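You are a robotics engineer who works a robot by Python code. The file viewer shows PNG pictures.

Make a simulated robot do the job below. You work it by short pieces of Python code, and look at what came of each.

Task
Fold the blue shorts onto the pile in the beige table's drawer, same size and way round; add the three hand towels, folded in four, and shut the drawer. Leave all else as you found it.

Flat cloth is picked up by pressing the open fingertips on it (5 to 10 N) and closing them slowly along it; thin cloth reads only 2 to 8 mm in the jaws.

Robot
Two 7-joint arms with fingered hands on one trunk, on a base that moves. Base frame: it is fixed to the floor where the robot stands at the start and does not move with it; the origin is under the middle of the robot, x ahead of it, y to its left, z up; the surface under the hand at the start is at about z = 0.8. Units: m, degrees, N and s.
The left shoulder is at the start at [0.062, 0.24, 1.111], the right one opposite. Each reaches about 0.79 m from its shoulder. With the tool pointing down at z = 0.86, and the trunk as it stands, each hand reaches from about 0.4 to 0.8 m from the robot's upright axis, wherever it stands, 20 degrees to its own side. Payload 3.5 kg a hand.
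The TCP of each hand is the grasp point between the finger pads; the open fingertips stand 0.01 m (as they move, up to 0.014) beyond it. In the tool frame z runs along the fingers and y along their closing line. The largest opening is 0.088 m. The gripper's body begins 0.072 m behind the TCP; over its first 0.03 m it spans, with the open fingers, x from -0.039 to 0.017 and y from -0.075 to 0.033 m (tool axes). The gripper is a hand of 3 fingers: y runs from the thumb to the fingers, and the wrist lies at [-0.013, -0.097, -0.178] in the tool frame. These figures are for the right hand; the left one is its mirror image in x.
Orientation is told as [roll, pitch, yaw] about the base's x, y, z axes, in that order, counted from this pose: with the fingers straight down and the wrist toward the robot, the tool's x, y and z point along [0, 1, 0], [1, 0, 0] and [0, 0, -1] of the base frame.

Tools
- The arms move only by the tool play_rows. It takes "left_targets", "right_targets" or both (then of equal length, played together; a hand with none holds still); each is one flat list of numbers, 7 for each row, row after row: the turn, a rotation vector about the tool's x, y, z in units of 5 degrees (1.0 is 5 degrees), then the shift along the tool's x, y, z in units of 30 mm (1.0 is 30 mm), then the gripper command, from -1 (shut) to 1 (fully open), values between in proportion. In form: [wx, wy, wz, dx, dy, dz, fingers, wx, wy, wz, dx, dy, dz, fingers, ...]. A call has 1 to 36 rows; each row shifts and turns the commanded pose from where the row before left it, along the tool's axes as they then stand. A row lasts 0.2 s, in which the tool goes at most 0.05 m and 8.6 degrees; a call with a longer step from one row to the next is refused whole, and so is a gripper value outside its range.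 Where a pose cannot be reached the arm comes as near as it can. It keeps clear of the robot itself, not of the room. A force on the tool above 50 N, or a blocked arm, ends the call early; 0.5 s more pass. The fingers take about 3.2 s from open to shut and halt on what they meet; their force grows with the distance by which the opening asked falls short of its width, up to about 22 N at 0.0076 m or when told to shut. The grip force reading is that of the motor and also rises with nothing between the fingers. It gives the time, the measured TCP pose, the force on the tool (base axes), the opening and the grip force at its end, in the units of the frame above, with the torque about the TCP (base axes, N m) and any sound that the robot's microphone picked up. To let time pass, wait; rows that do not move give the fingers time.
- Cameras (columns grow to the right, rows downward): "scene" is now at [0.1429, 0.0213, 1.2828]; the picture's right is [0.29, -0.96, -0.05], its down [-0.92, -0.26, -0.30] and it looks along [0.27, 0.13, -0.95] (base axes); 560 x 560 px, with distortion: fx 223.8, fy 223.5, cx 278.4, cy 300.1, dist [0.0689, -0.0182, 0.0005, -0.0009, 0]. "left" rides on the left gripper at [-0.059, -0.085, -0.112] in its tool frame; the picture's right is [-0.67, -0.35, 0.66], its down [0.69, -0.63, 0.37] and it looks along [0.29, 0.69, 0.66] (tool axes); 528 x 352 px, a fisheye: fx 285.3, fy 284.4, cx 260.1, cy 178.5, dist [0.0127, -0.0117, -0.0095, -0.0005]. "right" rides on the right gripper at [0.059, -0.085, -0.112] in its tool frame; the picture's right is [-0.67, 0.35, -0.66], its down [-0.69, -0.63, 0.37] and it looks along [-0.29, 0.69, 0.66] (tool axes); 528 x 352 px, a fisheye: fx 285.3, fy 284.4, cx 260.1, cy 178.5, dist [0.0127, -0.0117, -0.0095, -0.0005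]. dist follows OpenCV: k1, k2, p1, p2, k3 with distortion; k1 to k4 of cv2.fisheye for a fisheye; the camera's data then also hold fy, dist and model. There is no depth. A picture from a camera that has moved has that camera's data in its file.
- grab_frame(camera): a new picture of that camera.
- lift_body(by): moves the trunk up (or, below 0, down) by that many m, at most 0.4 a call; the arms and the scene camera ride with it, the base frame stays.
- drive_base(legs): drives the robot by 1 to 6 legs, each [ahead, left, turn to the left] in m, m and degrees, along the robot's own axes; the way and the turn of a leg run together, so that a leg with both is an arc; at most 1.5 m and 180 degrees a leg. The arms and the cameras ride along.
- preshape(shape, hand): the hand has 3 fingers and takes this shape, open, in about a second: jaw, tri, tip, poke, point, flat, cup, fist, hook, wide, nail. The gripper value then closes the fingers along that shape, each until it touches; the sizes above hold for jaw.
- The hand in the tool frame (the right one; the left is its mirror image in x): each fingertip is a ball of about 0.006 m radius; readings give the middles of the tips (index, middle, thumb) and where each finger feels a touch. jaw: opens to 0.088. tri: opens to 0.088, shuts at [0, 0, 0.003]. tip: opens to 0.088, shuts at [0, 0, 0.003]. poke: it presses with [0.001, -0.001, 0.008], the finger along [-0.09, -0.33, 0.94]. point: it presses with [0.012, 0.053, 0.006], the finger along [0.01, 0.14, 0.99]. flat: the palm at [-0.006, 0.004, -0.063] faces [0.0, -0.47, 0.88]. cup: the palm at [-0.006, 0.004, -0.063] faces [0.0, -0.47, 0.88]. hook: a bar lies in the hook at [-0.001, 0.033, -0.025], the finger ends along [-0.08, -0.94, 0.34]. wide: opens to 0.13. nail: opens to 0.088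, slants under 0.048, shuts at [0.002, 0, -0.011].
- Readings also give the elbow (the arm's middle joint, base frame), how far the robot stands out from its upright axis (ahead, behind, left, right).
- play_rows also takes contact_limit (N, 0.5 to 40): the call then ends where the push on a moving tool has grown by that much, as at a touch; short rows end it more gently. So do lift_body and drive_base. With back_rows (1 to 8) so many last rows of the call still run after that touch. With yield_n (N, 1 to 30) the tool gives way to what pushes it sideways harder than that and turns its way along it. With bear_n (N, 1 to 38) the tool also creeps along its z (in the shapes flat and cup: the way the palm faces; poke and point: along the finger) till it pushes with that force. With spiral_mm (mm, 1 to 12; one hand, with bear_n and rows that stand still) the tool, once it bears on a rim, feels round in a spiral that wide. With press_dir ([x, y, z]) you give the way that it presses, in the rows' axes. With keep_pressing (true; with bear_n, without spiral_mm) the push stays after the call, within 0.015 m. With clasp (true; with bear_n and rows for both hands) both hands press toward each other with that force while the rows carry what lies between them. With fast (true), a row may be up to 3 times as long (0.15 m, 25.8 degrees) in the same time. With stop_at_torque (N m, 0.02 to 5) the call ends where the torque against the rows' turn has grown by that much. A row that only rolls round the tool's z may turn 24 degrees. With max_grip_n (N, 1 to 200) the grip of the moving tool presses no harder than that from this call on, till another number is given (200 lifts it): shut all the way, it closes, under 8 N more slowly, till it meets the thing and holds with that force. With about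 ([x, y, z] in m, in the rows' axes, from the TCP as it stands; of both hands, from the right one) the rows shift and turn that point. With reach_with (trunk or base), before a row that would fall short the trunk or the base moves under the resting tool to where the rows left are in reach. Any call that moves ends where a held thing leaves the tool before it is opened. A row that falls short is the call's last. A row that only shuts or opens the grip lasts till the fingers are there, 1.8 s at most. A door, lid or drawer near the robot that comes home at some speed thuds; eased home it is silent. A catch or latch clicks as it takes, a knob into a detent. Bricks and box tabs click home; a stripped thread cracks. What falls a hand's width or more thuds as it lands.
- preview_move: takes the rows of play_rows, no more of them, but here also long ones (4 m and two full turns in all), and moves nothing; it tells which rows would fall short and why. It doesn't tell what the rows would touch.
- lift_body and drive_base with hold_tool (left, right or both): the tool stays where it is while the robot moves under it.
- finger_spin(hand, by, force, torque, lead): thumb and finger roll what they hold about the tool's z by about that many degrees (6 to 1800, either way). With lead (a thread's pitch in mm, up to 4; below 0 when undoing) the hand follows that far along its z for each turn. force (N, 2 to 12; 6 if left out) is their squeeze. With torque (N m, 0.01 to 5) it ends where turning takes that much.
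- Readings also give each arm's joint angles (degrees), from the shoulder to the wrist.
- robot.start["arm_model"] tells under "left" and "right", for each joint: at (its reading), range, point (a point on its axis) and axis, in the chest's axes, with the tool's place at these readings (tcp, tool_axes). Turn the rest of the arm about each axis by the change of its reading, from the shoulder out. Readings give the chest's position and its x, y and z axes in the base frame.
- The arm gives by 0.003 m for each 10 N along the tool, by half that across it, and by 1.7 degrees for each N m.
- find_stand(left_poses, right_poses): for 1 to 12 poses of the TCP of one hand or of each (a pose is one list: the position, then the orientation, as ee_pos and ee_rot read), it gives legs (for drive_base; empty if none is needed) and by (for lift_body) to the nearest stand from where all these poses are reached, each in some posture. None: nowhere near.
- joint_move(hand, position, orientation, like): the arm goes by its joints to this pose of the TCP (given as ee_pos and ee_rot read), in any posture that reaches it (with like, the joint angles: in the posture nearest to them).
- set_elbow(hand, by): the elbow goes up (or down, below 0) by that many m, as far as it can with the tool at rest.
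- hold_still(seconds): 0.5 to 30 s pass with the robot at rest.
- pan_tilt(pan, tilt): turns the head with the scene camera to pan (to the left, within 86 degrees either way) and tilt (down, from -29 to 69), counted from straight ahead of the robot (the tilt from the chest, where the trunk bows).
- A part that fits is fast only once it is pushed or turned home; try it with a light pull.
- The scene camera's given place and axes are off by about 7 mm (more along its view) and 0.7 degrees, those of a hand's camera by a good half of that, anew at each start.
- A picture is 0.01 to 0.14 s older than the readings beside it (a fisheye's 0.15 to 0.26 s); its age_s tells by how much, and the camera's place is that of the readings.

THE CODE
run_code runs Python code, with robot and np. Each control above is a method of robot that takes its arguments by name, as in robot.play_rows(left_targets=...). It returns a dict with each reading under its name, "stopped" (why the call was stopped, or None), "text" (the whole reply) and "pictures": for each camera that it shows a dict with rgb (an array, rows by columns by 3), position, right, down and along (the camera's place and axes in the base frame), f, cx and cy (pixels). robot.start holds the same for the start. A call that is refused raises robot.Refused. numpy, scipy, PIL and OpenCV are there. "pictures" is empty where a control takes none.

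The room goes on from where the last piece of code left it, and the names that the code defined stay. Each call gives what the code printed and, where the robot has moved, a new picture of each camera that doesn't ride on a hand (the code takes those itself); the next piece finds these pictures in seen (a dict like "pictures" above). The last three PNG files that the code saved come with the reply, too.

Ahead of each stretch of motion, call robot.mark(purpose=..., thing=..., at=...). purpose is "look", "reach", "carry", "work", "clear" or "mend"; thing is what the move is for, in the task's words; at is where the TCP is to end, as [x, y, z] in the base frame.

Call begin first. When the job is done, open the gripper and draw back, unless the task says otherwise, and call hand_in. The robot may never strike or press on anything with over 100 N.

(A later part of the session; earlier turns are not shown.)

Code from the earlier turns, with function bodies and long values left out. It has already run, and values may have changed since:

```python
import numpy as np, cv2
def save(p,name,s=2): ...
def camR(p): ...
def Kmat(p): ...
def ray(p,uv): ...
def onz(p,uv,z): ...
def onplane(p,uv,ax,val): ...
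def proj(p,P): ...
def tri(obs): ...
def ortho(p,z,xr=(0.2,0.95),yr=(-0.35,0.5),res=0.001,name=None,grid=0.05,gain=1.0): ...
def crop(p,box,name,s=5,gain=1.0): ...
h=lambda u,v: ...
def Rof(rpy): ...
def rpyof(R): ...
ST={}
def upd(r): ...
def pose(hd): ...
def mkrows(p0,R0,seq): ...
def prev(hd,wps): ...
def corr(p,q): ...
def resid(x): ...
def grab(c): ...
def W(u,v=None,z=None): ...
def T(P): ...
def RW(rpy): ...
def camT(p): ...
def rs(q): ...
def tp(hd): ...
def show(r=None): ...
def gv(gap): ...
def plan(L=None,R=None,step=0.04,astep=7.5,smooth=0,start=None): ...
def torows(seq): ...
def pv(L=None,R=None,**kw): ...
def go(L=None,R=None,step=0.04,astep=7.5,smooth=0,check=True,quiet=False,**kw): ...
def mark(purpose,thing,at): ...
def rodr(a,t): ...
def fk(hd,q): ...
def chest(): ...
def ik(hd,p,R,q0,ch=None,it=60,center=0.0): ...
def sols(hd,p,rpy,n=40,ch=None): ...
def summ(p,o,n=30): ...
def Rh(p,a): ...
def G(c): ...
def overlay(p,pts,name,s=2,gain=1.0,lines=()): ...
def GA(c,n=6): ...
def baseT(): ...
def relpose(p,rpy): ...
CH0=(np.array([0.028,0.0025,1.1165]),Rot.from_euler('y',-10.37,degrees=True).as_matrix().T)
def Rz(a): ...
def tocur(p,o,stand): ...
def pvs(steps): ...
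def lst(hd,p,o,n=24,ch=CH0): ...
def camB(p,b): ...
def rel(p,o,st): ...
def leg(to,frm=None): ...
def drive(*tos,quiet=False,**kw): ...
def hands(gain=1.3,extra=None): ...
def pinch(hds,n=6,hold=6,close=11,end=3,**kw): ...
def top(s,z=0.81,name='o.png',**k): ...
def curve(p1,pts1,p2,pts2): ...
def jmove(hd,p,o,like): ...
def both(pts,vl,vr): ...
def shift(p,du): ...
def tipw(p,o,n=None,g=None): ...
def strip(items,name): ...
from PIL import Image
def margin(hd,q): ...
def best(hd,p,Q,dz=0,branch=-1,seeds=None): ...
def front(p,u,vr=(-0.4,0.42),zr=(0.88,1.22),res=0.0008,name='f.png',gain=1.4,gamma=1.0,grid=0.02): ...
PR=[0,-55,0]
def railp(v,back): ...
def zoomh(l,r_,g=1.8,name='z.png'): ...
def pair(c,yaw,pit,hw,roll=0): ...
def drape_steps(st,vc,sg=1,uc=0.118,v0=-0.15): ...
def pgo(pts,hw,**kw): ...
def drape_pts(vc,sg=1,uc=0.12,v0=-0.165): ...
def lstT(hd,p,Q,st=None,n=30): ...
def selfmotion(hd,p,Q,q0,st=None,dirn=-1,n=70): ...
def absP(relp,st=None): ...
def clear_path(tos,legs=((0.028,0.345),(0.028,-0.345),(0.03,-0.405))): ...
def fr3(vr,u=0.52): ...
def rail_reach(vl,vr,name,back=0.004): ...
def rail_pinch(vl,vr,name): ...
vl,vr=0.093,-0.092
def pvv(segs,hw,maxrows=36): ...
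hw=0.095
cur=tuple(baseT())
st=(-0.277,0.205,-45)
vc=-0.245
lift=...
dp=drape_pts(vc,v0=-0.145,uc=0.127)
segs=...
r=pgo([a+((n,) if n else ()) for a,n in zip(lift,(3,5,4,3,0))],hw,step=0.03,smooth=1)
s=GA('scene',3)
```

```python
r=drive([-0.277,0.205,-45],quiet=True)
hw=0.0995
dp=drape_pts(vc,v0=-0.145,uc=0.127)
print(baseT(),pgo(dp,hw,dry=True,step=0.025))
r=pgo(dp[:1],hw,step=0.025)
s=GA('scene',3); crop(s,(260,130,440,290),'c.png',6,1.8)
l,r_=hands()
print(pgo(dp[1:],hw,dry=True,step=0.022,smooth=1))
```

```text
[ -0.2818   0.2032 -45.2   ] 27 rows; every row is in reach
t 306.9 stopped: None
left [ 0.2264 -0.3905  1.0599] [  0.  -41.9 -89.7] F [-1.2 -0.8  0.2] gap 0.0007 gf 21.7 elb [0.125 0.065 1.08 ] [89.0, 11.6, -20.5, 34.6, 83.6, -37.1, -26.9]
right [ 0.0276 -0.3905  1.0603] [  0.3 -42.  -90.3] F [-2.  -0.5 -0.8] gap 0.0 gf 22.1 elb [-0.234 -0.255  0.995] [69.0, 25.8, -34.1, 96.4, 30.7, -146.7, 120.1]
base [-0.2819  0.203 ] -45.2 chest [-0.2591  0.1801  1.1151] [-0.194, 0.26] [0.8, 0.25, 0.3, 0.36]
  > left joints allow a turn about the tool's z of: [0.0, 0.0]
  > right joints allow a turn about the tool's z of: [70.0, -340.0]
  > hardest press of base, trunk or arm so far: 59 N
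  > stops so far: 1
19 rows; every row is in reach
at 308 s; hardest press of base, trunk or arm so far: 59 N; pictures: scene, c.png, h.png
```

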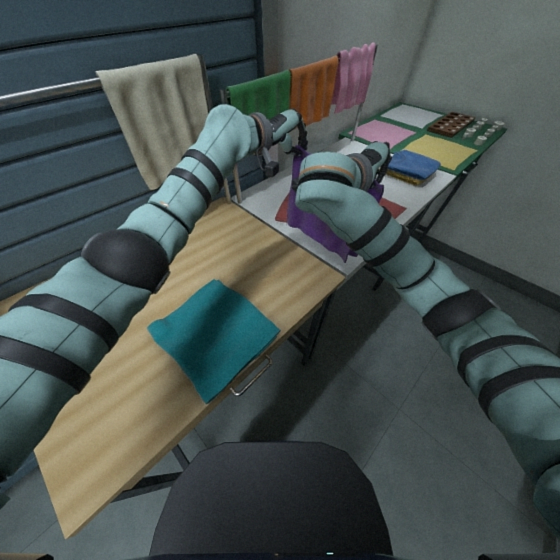

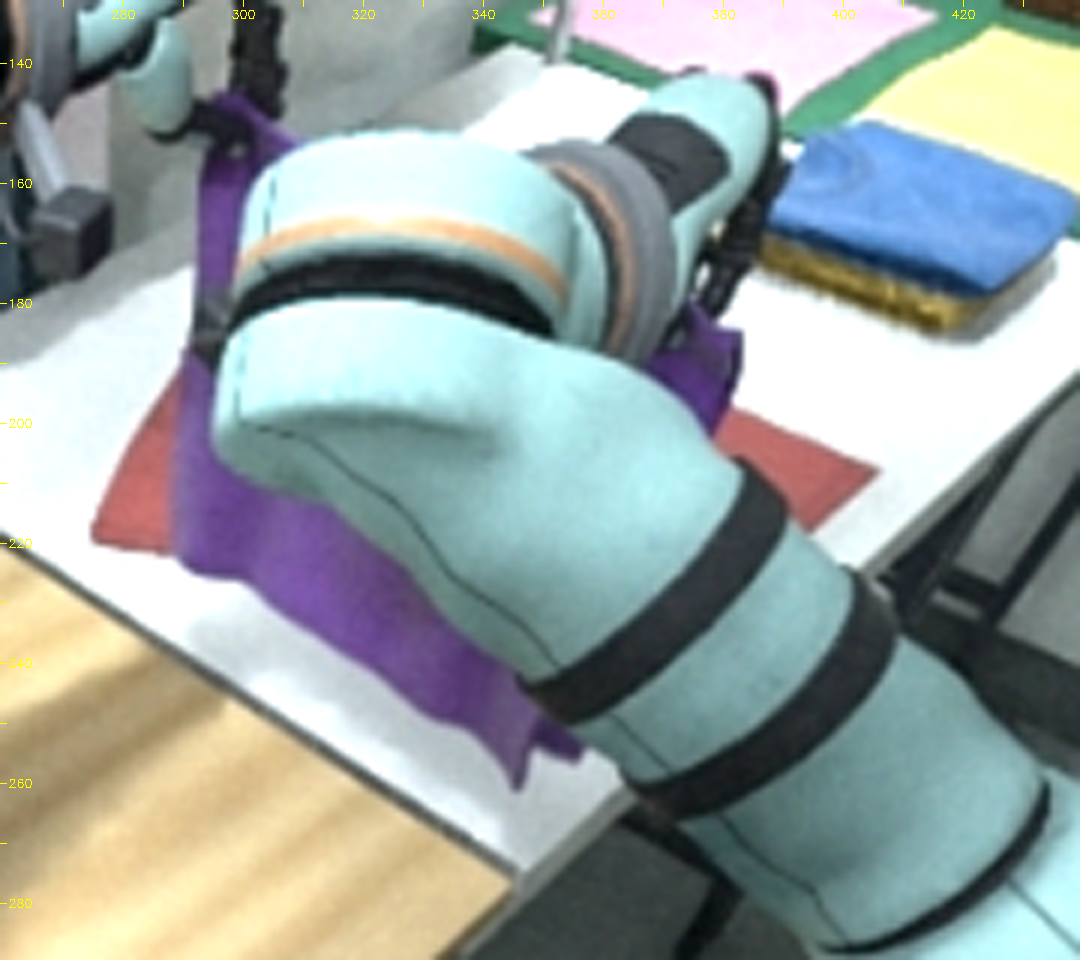

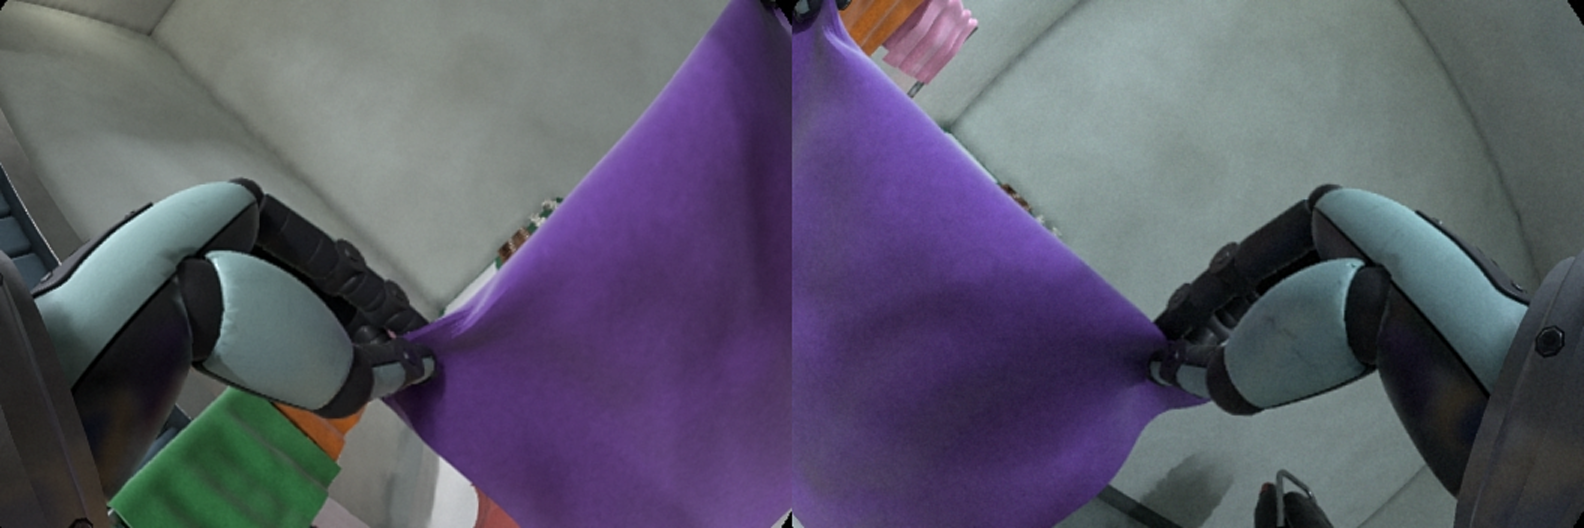

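```python
def drape2(vc,sg=1,uc=0.127,v0=-0.145):
    y=-90*sg
    return [((uc,vc+sg*(v0+0.002),1.02),y,-42,-1),((uc,vc+sg*(v0+0.018),1.0),y,-42,-1),((uc,vc+sg*(v0+0.06),0.988),y,-42,-1),((uc,vc,0.92),y,-42,-1),((uc,vc+sg*0.07,0.847),y,-44,-1),((uc,vc+sg*0.105,0.82),y,-45,-1,3)]
r=pgo(drape2(vc),hw,step=0.02,smooth=1)
l,r_=hands(); s=GA('scene',4); top(s,0.805)
```

```text
t 315.5 stopped: None
left [ 0.2272 -0.1365  0.82  ] [ -0.2 -45.  -90.3] F [-2.  -1.7 -0.7] gap 0.0 gf 22.0 elb [0.129 0.324 0.873] [29.6, 32.1, -20.3, 89.7, 97.9, -27.9, -47.7]
right [ 0.0265 -0.1392  0.8209] [ -0.6 -44.8 -89.5] F [-1.7 -1.4 -1.5] gap 0.0 gf 21.9 elb [-0.249 -0.06   0.849] [37.6, -6.2, -57.3, 84.4, 2.4, -159.2, 150.4]
base [-0.2819  0.203 ] -45.2 chest [-0.2595  0.1828  1.1156] [-0.194, 0.26] [0.62, 0.25, 0.45, 0.31]
  > left joints allow a turn about the tool's z of: [360.0, 0.0]
  > right joints allow a turn about the tool's z of: [0.0, -290.0]
  > hardest press of base, trunk or arm so far: 59 N
  > stops so far: 1
at 316 s; hardest press of base, trunk or arm so far: 59 N; pictures: scene, h.png, o.png
```

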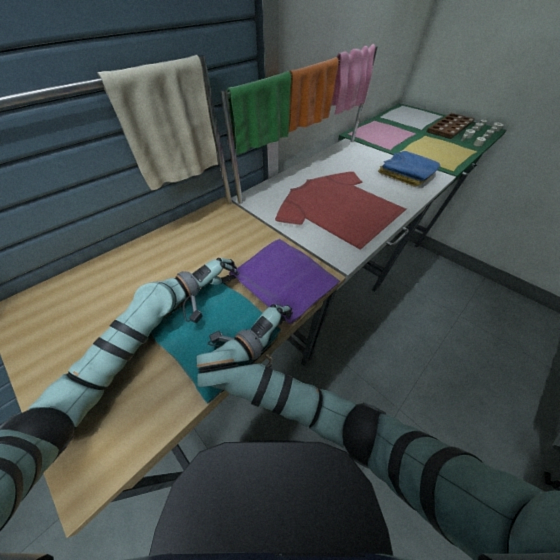

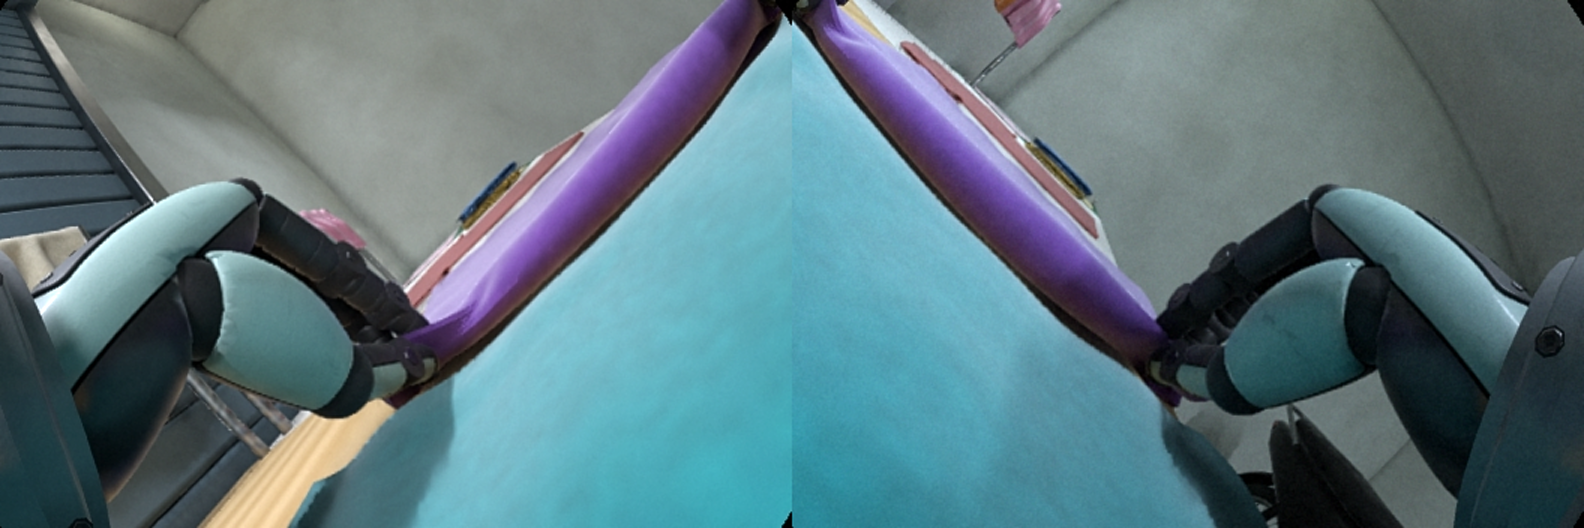

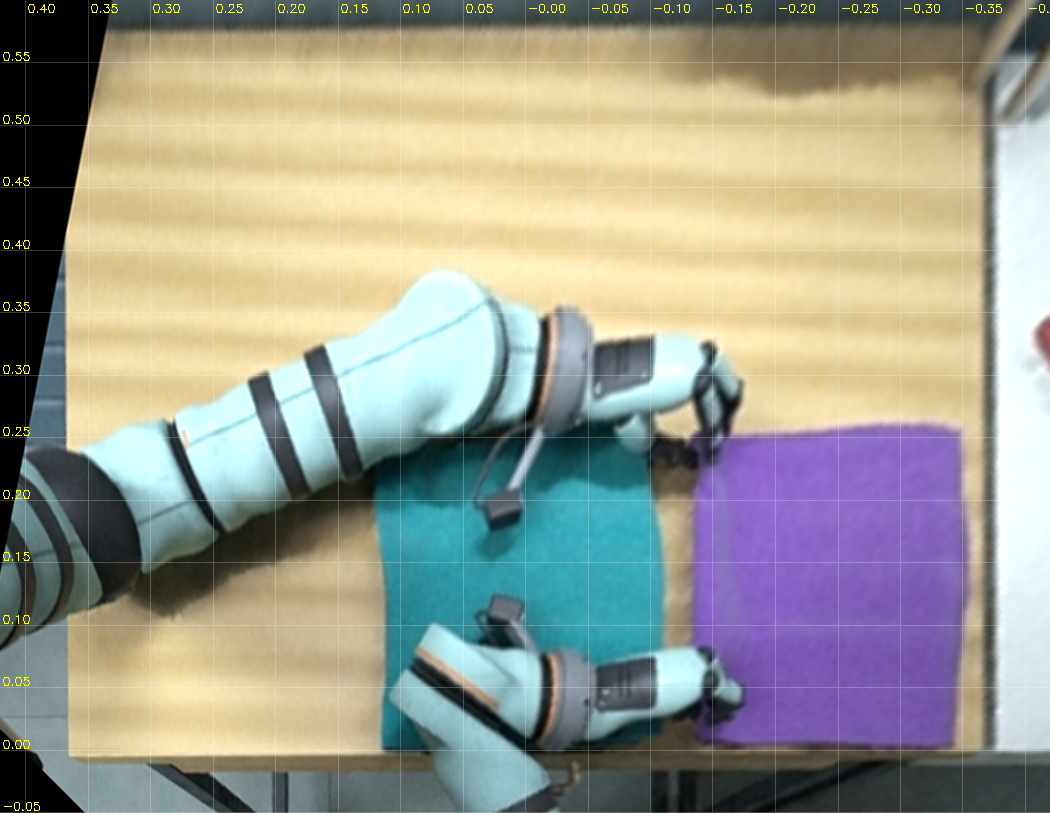

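```python
mark('clear','purple hand towel',absP((0.58,0.095,1.18)))
r=upd(robot.set_elbow(hand='left',by=0.07)); print(T(ST['left_elbow']),ST['left_joint angles'])
hdg=baseT()[2]
def rel2(vc,sg=1,uc=0.127):
    y=-90*sg; hdg=baseT()[2]
    return [((uc,vc+sg*0.112,0.834),y,-45,gv(0.03),5),((uc,vc+sg*0.118,0.875),y+sg,-44,gv(0.05)),((uc,vc+sg*0.11,0.94),y+10*sg,-42,gv(0.056))]
pts=rel2(vc)+[(absP((0.55,0.0,1.05)),hdg-18,-46,None),(absP((0.58,0,1.18)),hdg,-50,None)]
print(pgo(pts,hw,dry=True,step=0.035))
r=pgo(pts,hw,step=0.035)
s=GA('scene',8); top(s,0.805)
l=GA('left',6); r_=GA('right',6); hands()
ims=[front(p,0.535,vr=(-0.25,-0.02),zr=(0.92,1.21),res=0.0005,name=None,gain=1.2,gamma=0.7) for p in(l,s,r_)]
Image.fromarray(np.concatenate(ims,1)).save('f.png')
```

```text
[0.1896 0.3357 0.936 ] [39.7, 48.0, -44.3, 90.5, 146.3, -6.5, -89.0]
19 rows; left hand would fall short: row 15, 16, 17, 18, 19 (row 15: joint 5 at its end (1 is at the shoulder); short by 0.007 m and 1.0 degrees; another posture of the arm reaches the last pose; with reach_with the robot looks for a place from which the rows are in reach)
Traceback (most recent call last):
  File "code126", line 9, in <module>
    r=pgo(pts,hw,step=0.035)
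  File "code110", line 12, in pgo
    return go(L=L,R=R,**kw)
  File "code18", line 55, in go
    if 'fall short' in t: raise RuntimeError(t)
                          ^^^^^^^^^^^^^^^^^^^^^
RuntimeError: 19 rows; left hand would fall short: row 15, 16, 17, 18, 19 (row 15: joint 5 at its end (1 is at the shoulder); short by 0.007 m and 1.0 degrees; another posture of the arm reaches the last pose; with reach_with the robot looks for a place from which the rows are in reach)
at 317 s; hardest press of base, trunk or arm so far: 59 N; pictures: scene
```

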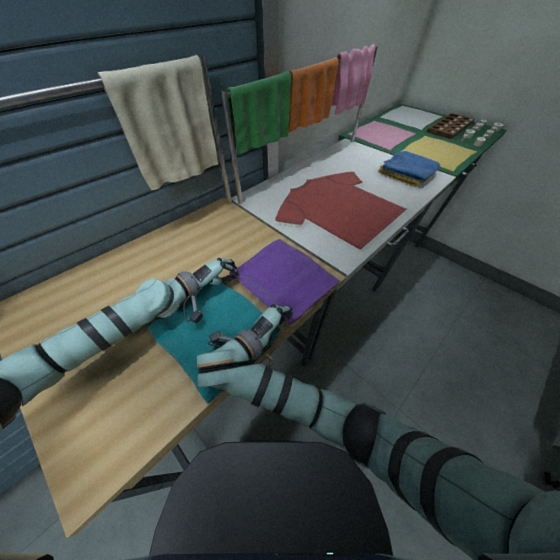

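```python
def wps(pts,hw):
    L=[];R=[]
    for c,y,p,g,*n in pts:
        a,b=pair(c,y,p,hw); L.append(a+(g,)+tuple(n)); R.append(b+(g,)+tuple(n))
    return L,R
def track(hd,wp,q0=None):
    seq=plan(**{hd[0].upper():wp},step=0.03)[hd]; st=tuple(baseT()); M=Rz(-st[2]); q=np.array(ST[hd+'_joint angles'] if q0 is None else q0,float); out=[]
    for p,Q,g in seq[1:]:
        q,e,P=ik(hd,M@(p-[st[0],st[1],0]),M@Q,q,CH0); out.append(np.r_[q,P[3][2]*100,e*1000])
    return np.round(out).astype(int)
L,R=wps(pts,hw)
for dp_,dy in((0,0),(-8,0),(8,0),(0,8),(0,-8),(-8,8),(-8,-8),(8,8)):
    L2=list(L)
    for i,f in((0,0.6),(1,1),(2,0.7)):
        c,y,p=pts[i][:3]; L2[i]=(L[i][0],Rz(y+dy*f)@Rof([0,p+dp_*f,0]))+L[i][2:]
    t=pv(L2,R,step=0.035); tr=track('left',L2)
    print(dp_,dy,t[:70],tr[4,4:8],tr[6,4:8],tr[9,4:8],tr[-1,4:9])
```

```text
0 0 18 rows; left hand would fall short: row 15, 16, 17, 18 (row 15: joint [147  -5 -88  95] [149   3 -85  99] [158  27 -89 108] [ 158  110 -143  113    0]
-8 0 18 rows; every row is in reach [146 -11 -92  91] [147  -6 -91  93] [152  24 -92 103] [ 158  110 -143  113    0]
8 0 18 rows; left hand would fall short: row 15, 16, 17, 18 (row 15: joint [148   1 -85  98] [155   9 -81 106] [161  28 -83 113] [ 158  110 -143  113    0]
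0 8 18 rows; left hand would fall short: row 15, 16, 17, 18 (row 15: joint [145   4 -90  95] [149  19 -91 100] [160  37 -99 106] [ 158  110 -143  113    0]
0 -8 18 rows; every row is in reach [149 -14 -87  95] [151 -13 -81  99] [152  17 -79 108] [ 158  110 -143  113    0]
-8 8 18 rows; left hand would fall short: row 15, 16, 17, 18 (row 15: joint [143  -3 -94  91] [142   9 -95  93] [ 154   34 -101  102] [ 158  110 -143  113    0]
-8 -8 18 rows; every row is in reach [150 -20 -91  92] [152 -21 -88  93] [149  14 -83 103] [ 158  110 -143  113    0]
8 8 18 rows; left hand would fall short: row 15, 16, 17, 18 (row 15: joint [148  10 -88  99] [159  24 -90 106] [161  39 -86 113] [ 158  110 -143  113    0]
at 317 s; hardest press of base, trunk or arm so far: 59 N; pictures: scene
```

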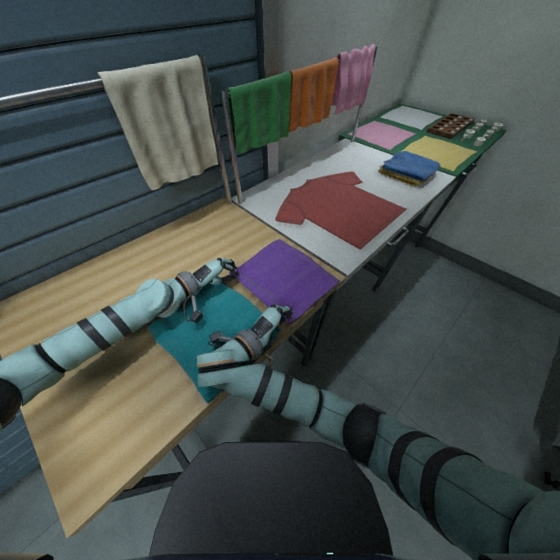

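```python
good=[]
for dp_ in(-20,-10,0,10,20,30):
    for dy in(-25,-12,0,12,25):
        L2=list(L)
        for i,f in((0,0.15),(1,0.6),(2,1),(3,0.6)):
            c,y,p=pts[i][:3]; L2[i]=(L[i][0],Rz(y+dy*f)@Rof([0,p+dp_*f,0]))+L[i][2:]
        tr=track('left',L2)
        if tr[-1,5]<0: good.append((dp_,dy)); print(dp_,dy,tr[4,4:8],tr[6,4:8],tr[9,4:8],tr[12,4:8],tr[-1,4:9],'minelb',tr[:,7].min(),pv(L2,R,step=0.035)[:60])
```

```text
at 317 s; hardest press of base, trunk or arm so far: 59 N; pictures: none, as the robot has not moved
```

```python
L2=L[:2]+[(L[2][0]+[0,0,0.01],Rz(-90)@Rof([0,-45,0]),gv(0.056)),(L[2][0]+[0,0,0.04],Rz(-90)@Rof([0,-48,0]),None),None]
R2=R[:3]+[(R[3][0]+Rz(hdg)@np.array([0,-0.03,0]),)+R[3][1:],R[4]]
print(pv(L2,R2,step=0.035))
r=go(L=L2,R=R2,step=0.035)
def jpath(hd,p,Q,like):
    st=tuple(baseT()); M=Rz(-st[2]); q1,e,_=ik(hd,M@(np.array(p)-[st[0],st[1],0]),M@Q,like,CH0); q0=np.array(ST[hd+'_joint angles']); print(np.round(q1),e)
    for f in np.linspace(0,1,9):
        x,R_,P,A=fk(hd,q0+(q1-q0)*f); g=lambda x:np.round(absP(CH0[0]+CH0[1]@x),3)
        print(g(x),np.round(rpyof(Rz(st[2])@CH0[1]@R_)),'elb',g(P[3]))
    return q1
q1=jpath('left',L[4][0],L[4][1],[75,30,-28,122,38,-115,85])
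s=GA('scene',8); top(s,0.805)
l=GA('left',6); r_=GA('right',6); hands()
ims=[front(p,0.535,vr=(-0.25,-0.02),zr=(0.92,1.21),res=0.0005,name=None,gain=1.2,gamma=0.7) for p in(l,s,r_)]
Image.fromarray(np.concatenate(ims,1)).save('f.png')
```

```text
20 rows; every row is in reach
t 322.2 stopped: None
left [ 0.2251 -0.1204  0.9794] [  0.1 -48.1 -89.9] F [-1.6 -0.  -1.2] gap 0.0551 gf 0.1 elb [0.242 0.362 1.075] [60.5, 71.9, -58.9, 111.2, 143.1, 9.4, -67.8]
right [ 0.055  -0.2776  1.1806] [  0.1 -50.2 -45.3] F [-5.   3.1 -2.6] gap 0.057 gf 0.0 elb [-0.253 -0.278  1.022] [71.3, 32.0, -24.7, 123.4, 38.3, -116.6, 84.7]
base [-0.2819  0.203 ] -45.2 chest [-0.2591  0.1818  1.1156] [-0.194, 0.26] [0.62, 0.25, 0.55, 0.39]
  > left joints allow a turn about the tool's z of: [250.0, -50.0]
  > right joints allow a turn about the tool's z of: [80.0, -310.0]
  > hardest press of base, trunk or arm so far: 59 N
  > stops so far: 1
[  72.   33.  -26.  122.   38. -114.   85.] 8.201776875477168e-06
[ 0.221 -0.117  0.984] [  0. -48. -90.] elb [0.241 0.363 1.076]
[ 0.144 -0.131  1.005] [   1.  -48. -107.] elb [0.243 0.34  1.066]
[ 0.091 -0.13   1.009] [   3.  -42. -119.] elb [0.242 0.317 1.057]
[ 0.068 -0.13   1.005] [   6.  -33. -124.] elb [0.24  0.293 1.049]
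[ 0.071 -0.138  1.007] [   9.  -25. -121.] elb [0.236 0.269 1.042]
[ 0.094 -0.152  1.024] [  14.  -22. -111.] elb [0.23  0.245 1.037]
[ 0.127 -0.163  1.062] [ 18. -26. -96.] elb [0.222 0.221 1.032]
[ 0.163 -0.162  1.117] [ 16. -37. -76.] elb [0.212 0.198 1.029]
[ 0.197 -0.138  1.18 ] [ -0. -50. -45.] elb [0.201 0.176 1.027]
at 322 s; hardest press of base, trunk or arm so far: 59 N; pictures: scene, o.png, h.png, f.png
```

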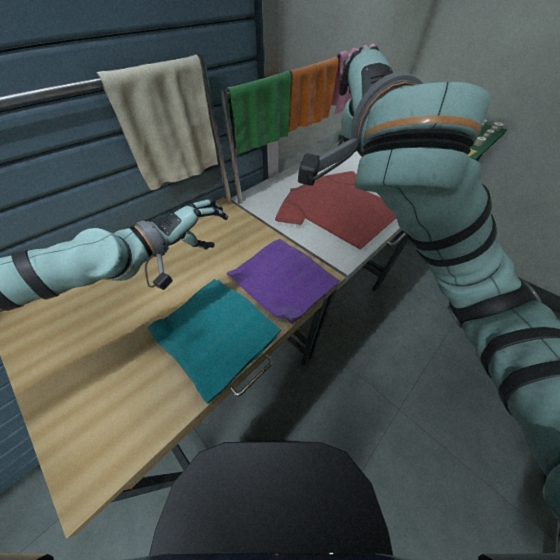

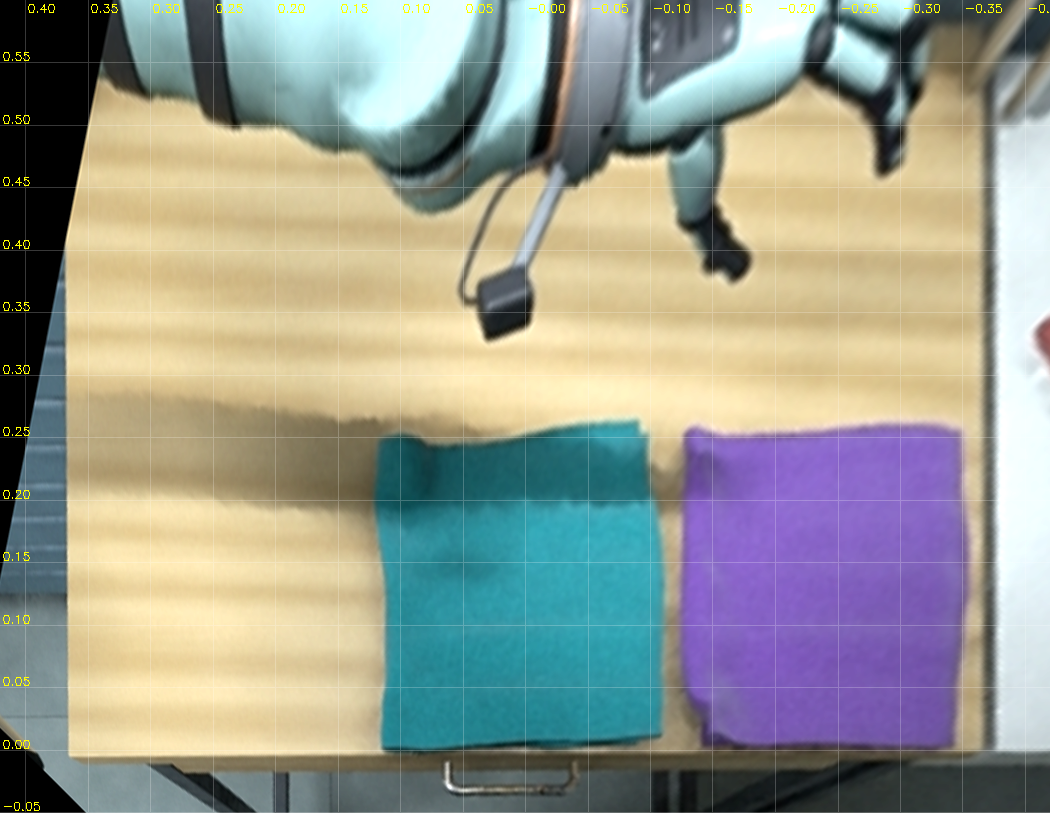

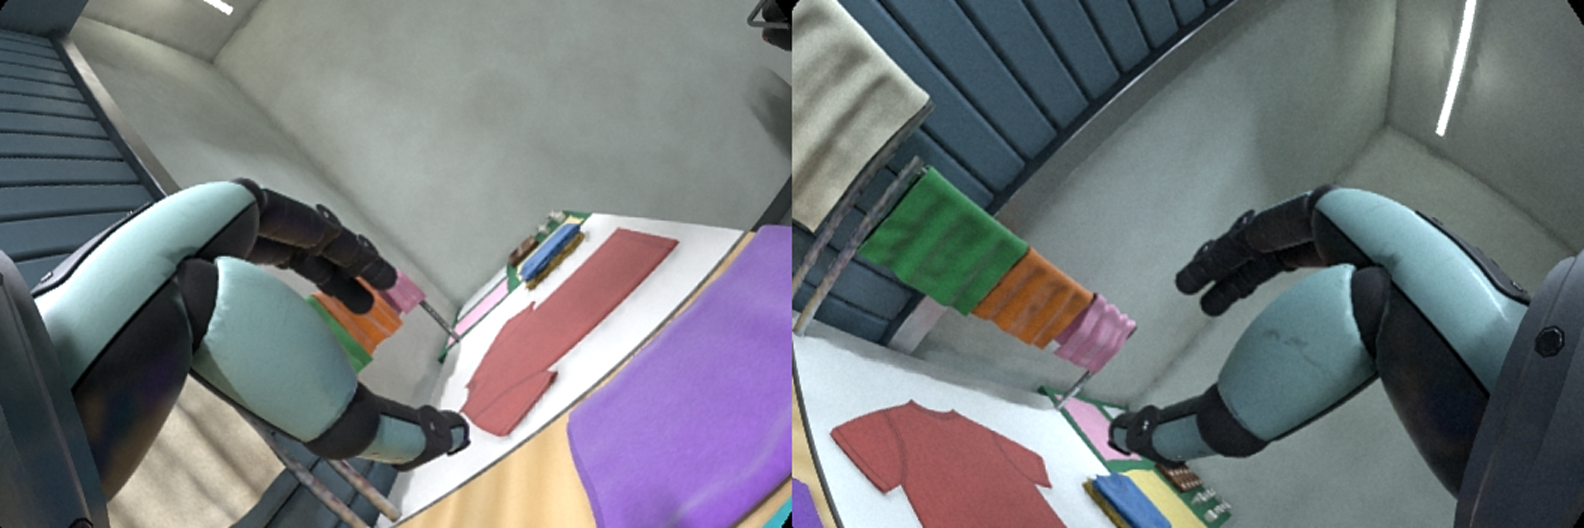

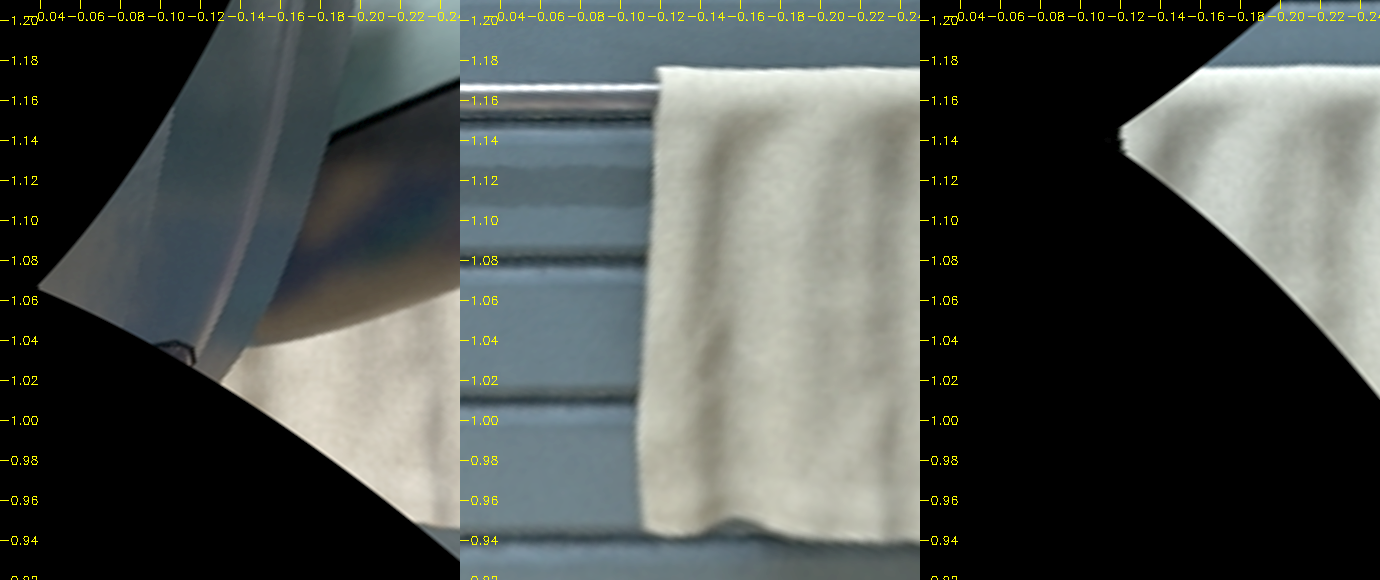

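```python
mark('reach','cream hand towel',railp(-0.14,0.004))
r=jmove('left',L[4][0],L[4][1],q1)
print(clear_path([(-0.232,-0.23,0)]))
r=drive([-0.232,-0.23,0])
l=GA('left',8); r_=GA('right',8); s=GA('scene',8)
fr3((-0.39,-0.07)); hands()
overlay(r_,[[0.5263,-0.3592,1.1754]],'or.png',2.5,1.2,lines=[([0.519,0.2,1.1685],[0.519,-0.11,1.1685]),([0.5265,-0.36,0.8],[0.5265,-0.36,1.175])])
print('front edge',onz(s,[(150,425.5),(400,428.5)],0.8))
```

```text
t 325.3 stopped: None
left [ 0.1976 -0.139   1.1801] [  0.  -50.  -45.2] F [ 0.3 -2.  -1.5] gap 0.0551 gf 0.1 elb [0.239 0.228 1.145] [89.8, 54.2, -51.1, 123.5, 50.8, -110.7, 111.2]
right [ 0.0545 -0.2778  1.1806] [  0.2 -50.2 -45.4] F [-5.8  2.8 -0.9] gap 0.057 gf 0.2 elb [-0.254 -0.278  1.022] [71.1, 32.1, -24.9, 123.4, 38.2, -116.4, 84.7]
base [-0.2819  0.203 ] -45.2 chest [-0.2598  0.1817  1.1167] [-0.194, 0.26] [0.61, 0.25, 0.45, 0.39]
  > hardest press of base, trunk or arm so far: 59 N
  > stops so far: 1
leg clearance 0.018 belly 0.037
[[0.218, -0.3906, 45.2]] dt 3.1
t 328.4 stopped: None
left [ 0.3475 -0.1341  1.1798] [  0.2 -49.8  -0.7] F [-0.3 -1.8 -1.2] gap 0.0551 gf 0.1 elb [0.119 0.156 1.145] [89.8, 54.2, -51.1, 123.4, 50.9, -110.7, 111.1]
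right [ 0.3431 -0.3335  1.1802] [  0.2 -50.2  -0.8] F [-5.4 -1.8 -3. ] gap 0.057 gf 0.0 elb [ 0.123 -0.549  1.022] [71.1, 32.1, -24.8, 123.4, 38.2, -116.4, 84.7]
base [-0.2283 -0.2232] -0.6 chest [-0.2035 -0.2267  1.1166] [-0.195, 0.259] [0.61, 0.26, 0.45, 0.39]
  > hardest press of base, trunk or arm so far: 59 N
  > stops so far: 1
front edge [[-0.0058  0.0108  0.8   ]
 [-0.0147 -0.4708  0.8   ]]
at 328 s; hardest press of base, trunk or arm so far: 59 N; pictures: scene, f.png, h.png, or.png
```

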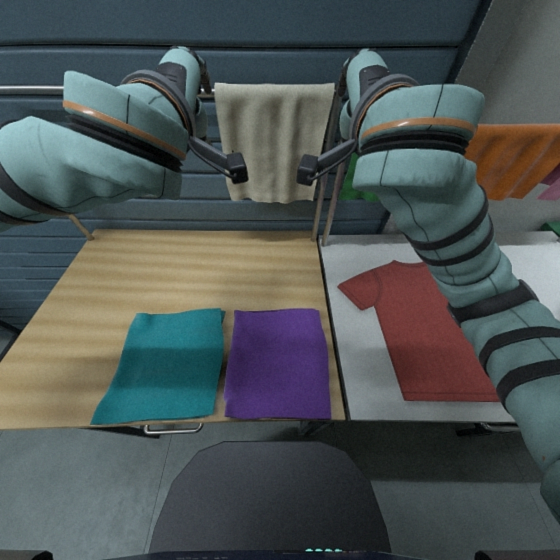

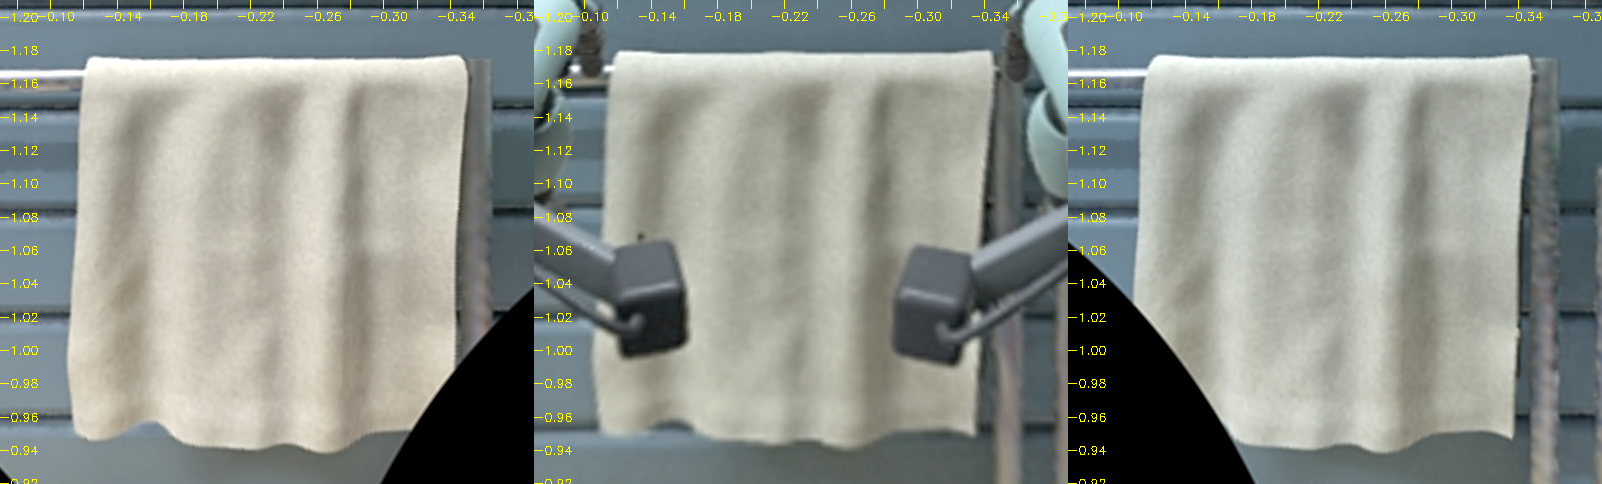

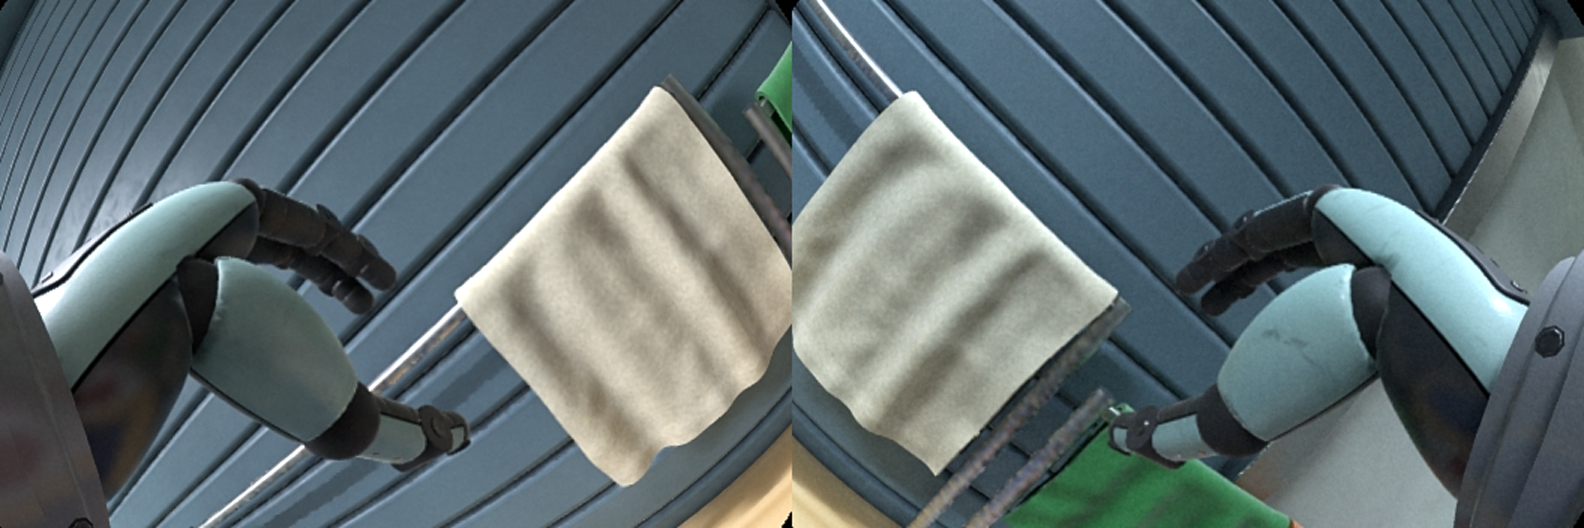

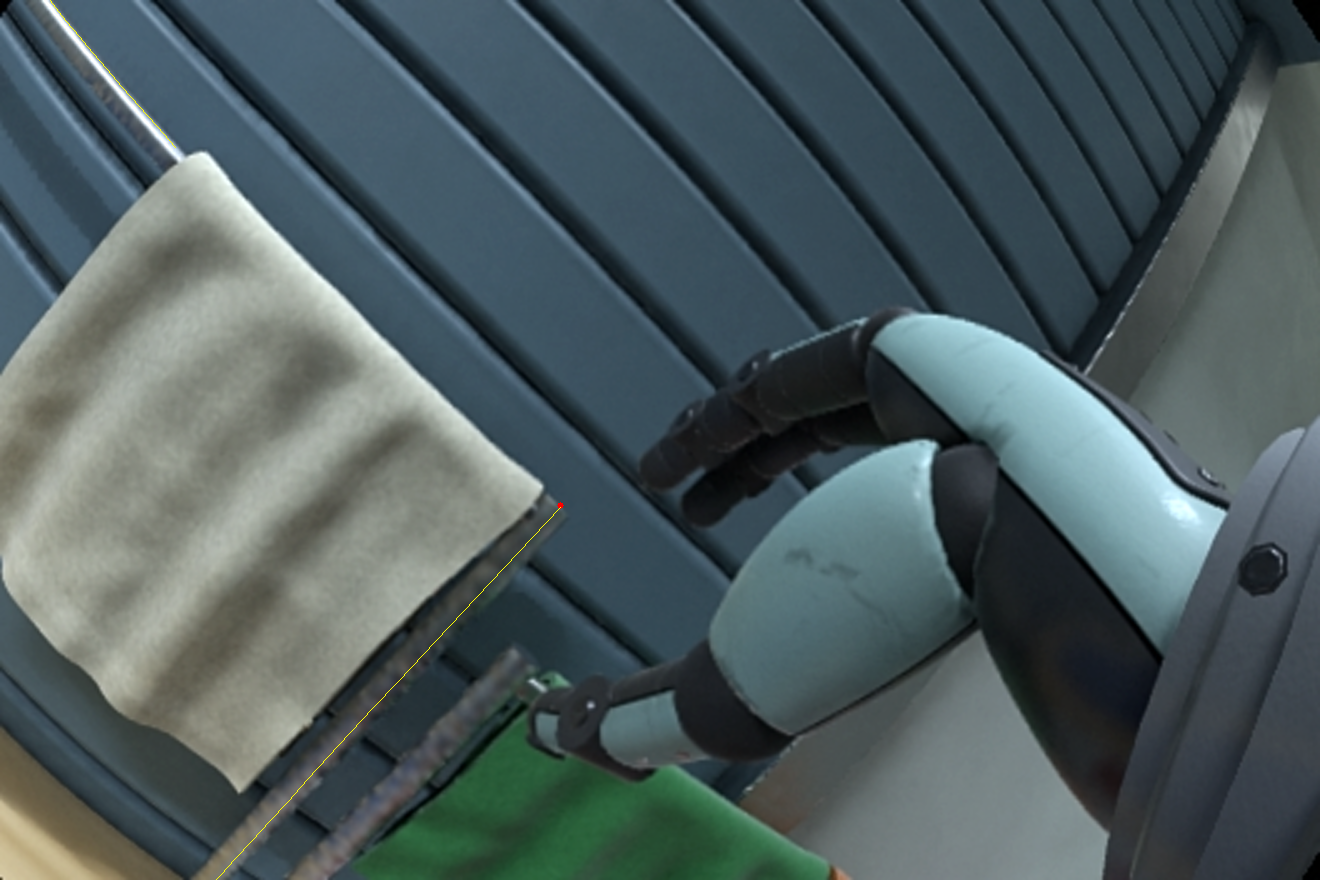

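```python
vl,vr=-0.141,-0.323
r=rail_reach(vl,vr,'cream hand towel'); show(r)
r=rail_pinch(vl,vr,'cream hand towel')
l,r_=hands()
hw=0.0935; cur=tuple(baseT()); st=(-0.28,-0.205,45); vc=0.247; v_=-0.232
for mid in[(-0.30,-0.215,8),(-0.31,-0.21,15)]: print(mid,clear_path([mid,st]))
lift=[((0.49,v_,1.22),0,-52,-1),((0.465,v_,1.30),0,-45,-1),((0.43,v_,1.36),0,-45,-1),((0.385,v_,1.34),0,-45,-1),((0.385,v_+0.035,1.13),12,-42,-1)]
dp=drape_pts(vc,-1,v0=-0.145,uc=0.127)[:1]+drape2(vc,-1)
segs=[(cur,c,y,p,n) for (c,y,p,g),n in zip(lift,(1,2,2,1,5))]+[(st,)+a[:3]+(n,) for a,n in zip(dp,(7,1,1,1,3,3,2))]+[(st,(0.127,vc-0.122,0.87),89,-44,2)]
print(pvv(segs,hw))
```

```text
t 331.4 stopped: None
left [ 0.5226 -0.1392  1.1668] [  0.2 -54.9  -0.3] F [ 0.1 -3.8 -0.2] gap 0.0551 gf 0.1 elb [0.145 0.098 1.14 ] [93.9, 42.8, -61.3, 81.2, 22.7, -68.8, 97.6]
right [ 0.5221 -0.3211  1.1662] [ -0.4 -55.2   0.4] F [-3.4 -1.5 -1.4] gap 0.057 gf 0.1 elb [ 0.141 -0.531  1.074] [82.2, 32.8, -38.6, 80.3, 14.5, -67.3, 78.3]
base [-0.2283 -0.2232] -0.6 chest [-0.2033 -0.226   1.1171] [-0.195, 0.259] [0.78, 0.26, 0.4, 0.38]
  > left joints allow a turn about the tool's z of: [120.0, -90.0]
  > right joints allow a turn about the tool's z of: [90.0, -50.0]
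  > hardest press of base, trunk or arm so far: 59 N
  > stops so far: 1
t 335.1 stopped: None
left [ 0.5188 -0.1396  1.1715] [  0.1 -55.3  -0.2] F [-1.3 -2.5  6.6] gap 0.0004 gf 21.2 elb [0.145 0.097 1.141] [94.0, 42.7, -61.2, 80.9, 22.5, -68.6, 97.5]
right [ 0.5188 -0.3213  1.1704] [ -0.4 -55.5   0.4] F [-8.2 -3.4  3.2] gap 0.0007 gf 21.9 elb [ 0.142 -0.53   1.075] [82.4, 32.8, -38.6, 79.9, 14.5, -67.0, 78.2]
base [-0.2283 -0.2232] -0.6 chest [-0.2075 -0.2258  1.1173] [-0.195, 0.259] [0.77, 0.26, 0.4, 0.38]
  > left_mean force: [0.04, -3.18, 3.01]
  > right_mean force: [-4.76, -1.29, 1.2]
  > left joints allow a turn about the tool's z of: [120.0, -90.0]
  > right joints allow a turn about the tool's z of: [90.0, -50.0]
  > hardest press of base, trunk or arm so far: 59 N
  > stops so far: 1
t 337.3 stopped: None
left [ 0.5014 -0.1402  1.1786] [  0.3 -54.9  -0.2] F [ 0.5 -2.6 -2. ] gap 0.0 gf 22.2 elb [0.141 0.108 1.147] [94.5, 45.1, -60.7, 87.1, 26.2, -74.0, 98.6]
right [ 0.5013 -0.3229  1.1802] [  0.3 -54.7  -0.2] F [-4.5 -1.7 -2.9] gap 0.0004 gf 22.1 elb [ 0.14  -0.537  1.073] [81.5, 33.8, -36.1, 86.1, 18.5, -73.0, 77.5]
base [-0.2283 -0.2232] -0.6 chest [-0.2031 -0.226   1.1165] [-0.195, 0.259] [0.75, 0.26, 0.41, 0.38]
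  > left joints allow a turn about the tool's z of: [60.0, -100.0]
  > right joints allow a turn about the tool's z of: [100.0, -60.0]
  > hardest press of base, trunk or arm so far: 59 N
  > stops so far: 1
(-0.3, -0.215, 8) leg clearance 0.016 belly 0.034
(-0.31, -0.21, 15) leg clearance 0.016 belly 0.034
31 rows; every row is in reach
at 338 s; hardest press of base, trunk or arm so far: 59 N; pictures: scene, h0.png, h.png
```

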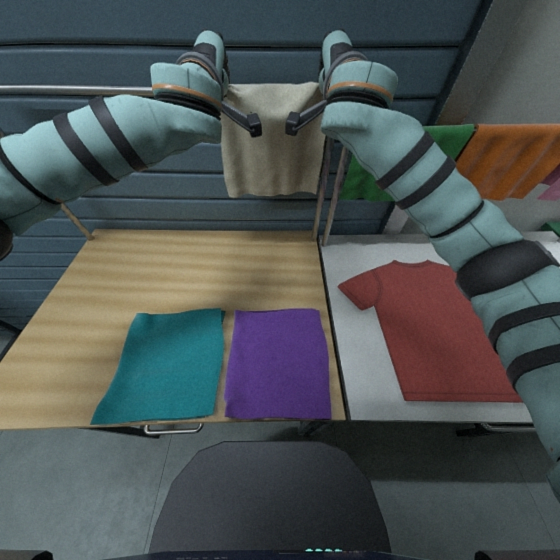

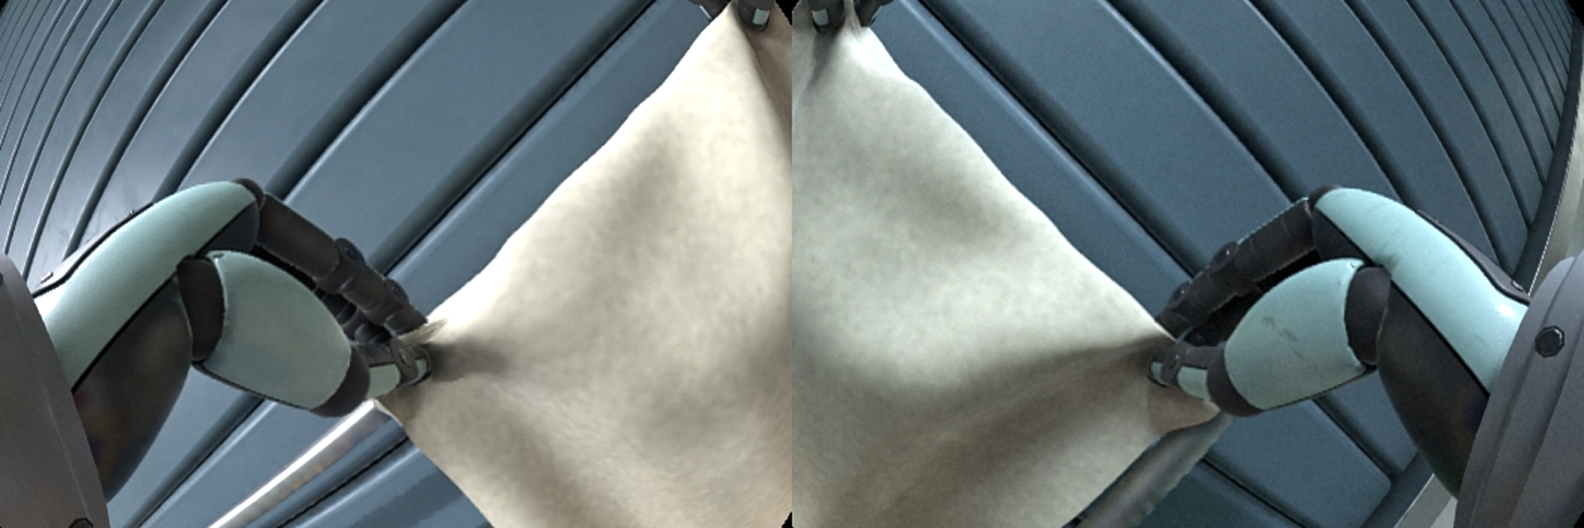

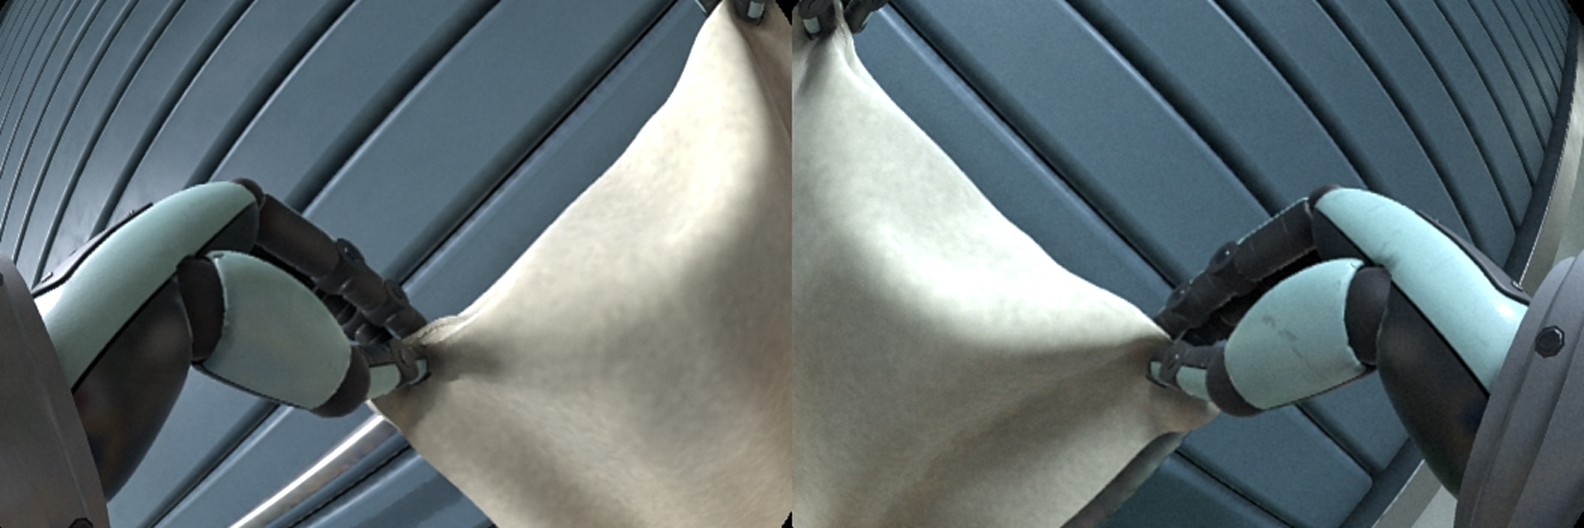

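```python
mark('carry','cream hand towel',[0.22,0.14,0.82])
r=pgo([a+((n,) if n else ()) for a,n in zip(lift,(3,5,4,3,0))],hw,step=0.03,smooth=1)
l,r_=hands()
hw=0.0975
segs=[(st,)+a[:3]+(n,) for a,n in zip(dp,(8,2,1,3,6,6,3))]+[(st,(0.127,vc-0.122,0.87),89,-44,3)]
print(pvv(segs,hw))
```

```text
t 343.1 stopped: None
left [ 0.3661 -0.1067  1.1298] [ -0.3 -41.9  12.3] F [ 0.3 -2.4 -0.8] gap 0.0 gf 21.7 elb [0.122 0.147 1.162] [95.1, 53.8, -62.5, 117.8, 62.6, -123.0, 127.8]
right [ 0.4047 -0.2886  1.1295] [  0.2 -41.7  11.7] F [-5.3 -0.3 -1.9] gap 0.0 gf 22.1 elb [ 0.125 -0.558  1.036] [73.3, 35.0, -30.9, 107.6, 41.3, -89.9, 74.1]
base [-0.2283 -0.2232] -0.6 chest [-0.203  -0.2262  1.1162] [-0.195, 0.259] [0.66, 0.26, 0.44, 0.4]
  > left joints allow a turn about the tool's z of: [320.0, -20.0]
  > right joints allow a turn about the tool's z of: [90.0, -280.0]
  > hardest press of base, trunk or arm so far: 59 N
  > stops so far: 1
32 rows; every row is in reach
at 344 s; hardest press of base, trunk or arm so far: 59 N; pictures: scene, h.png
```

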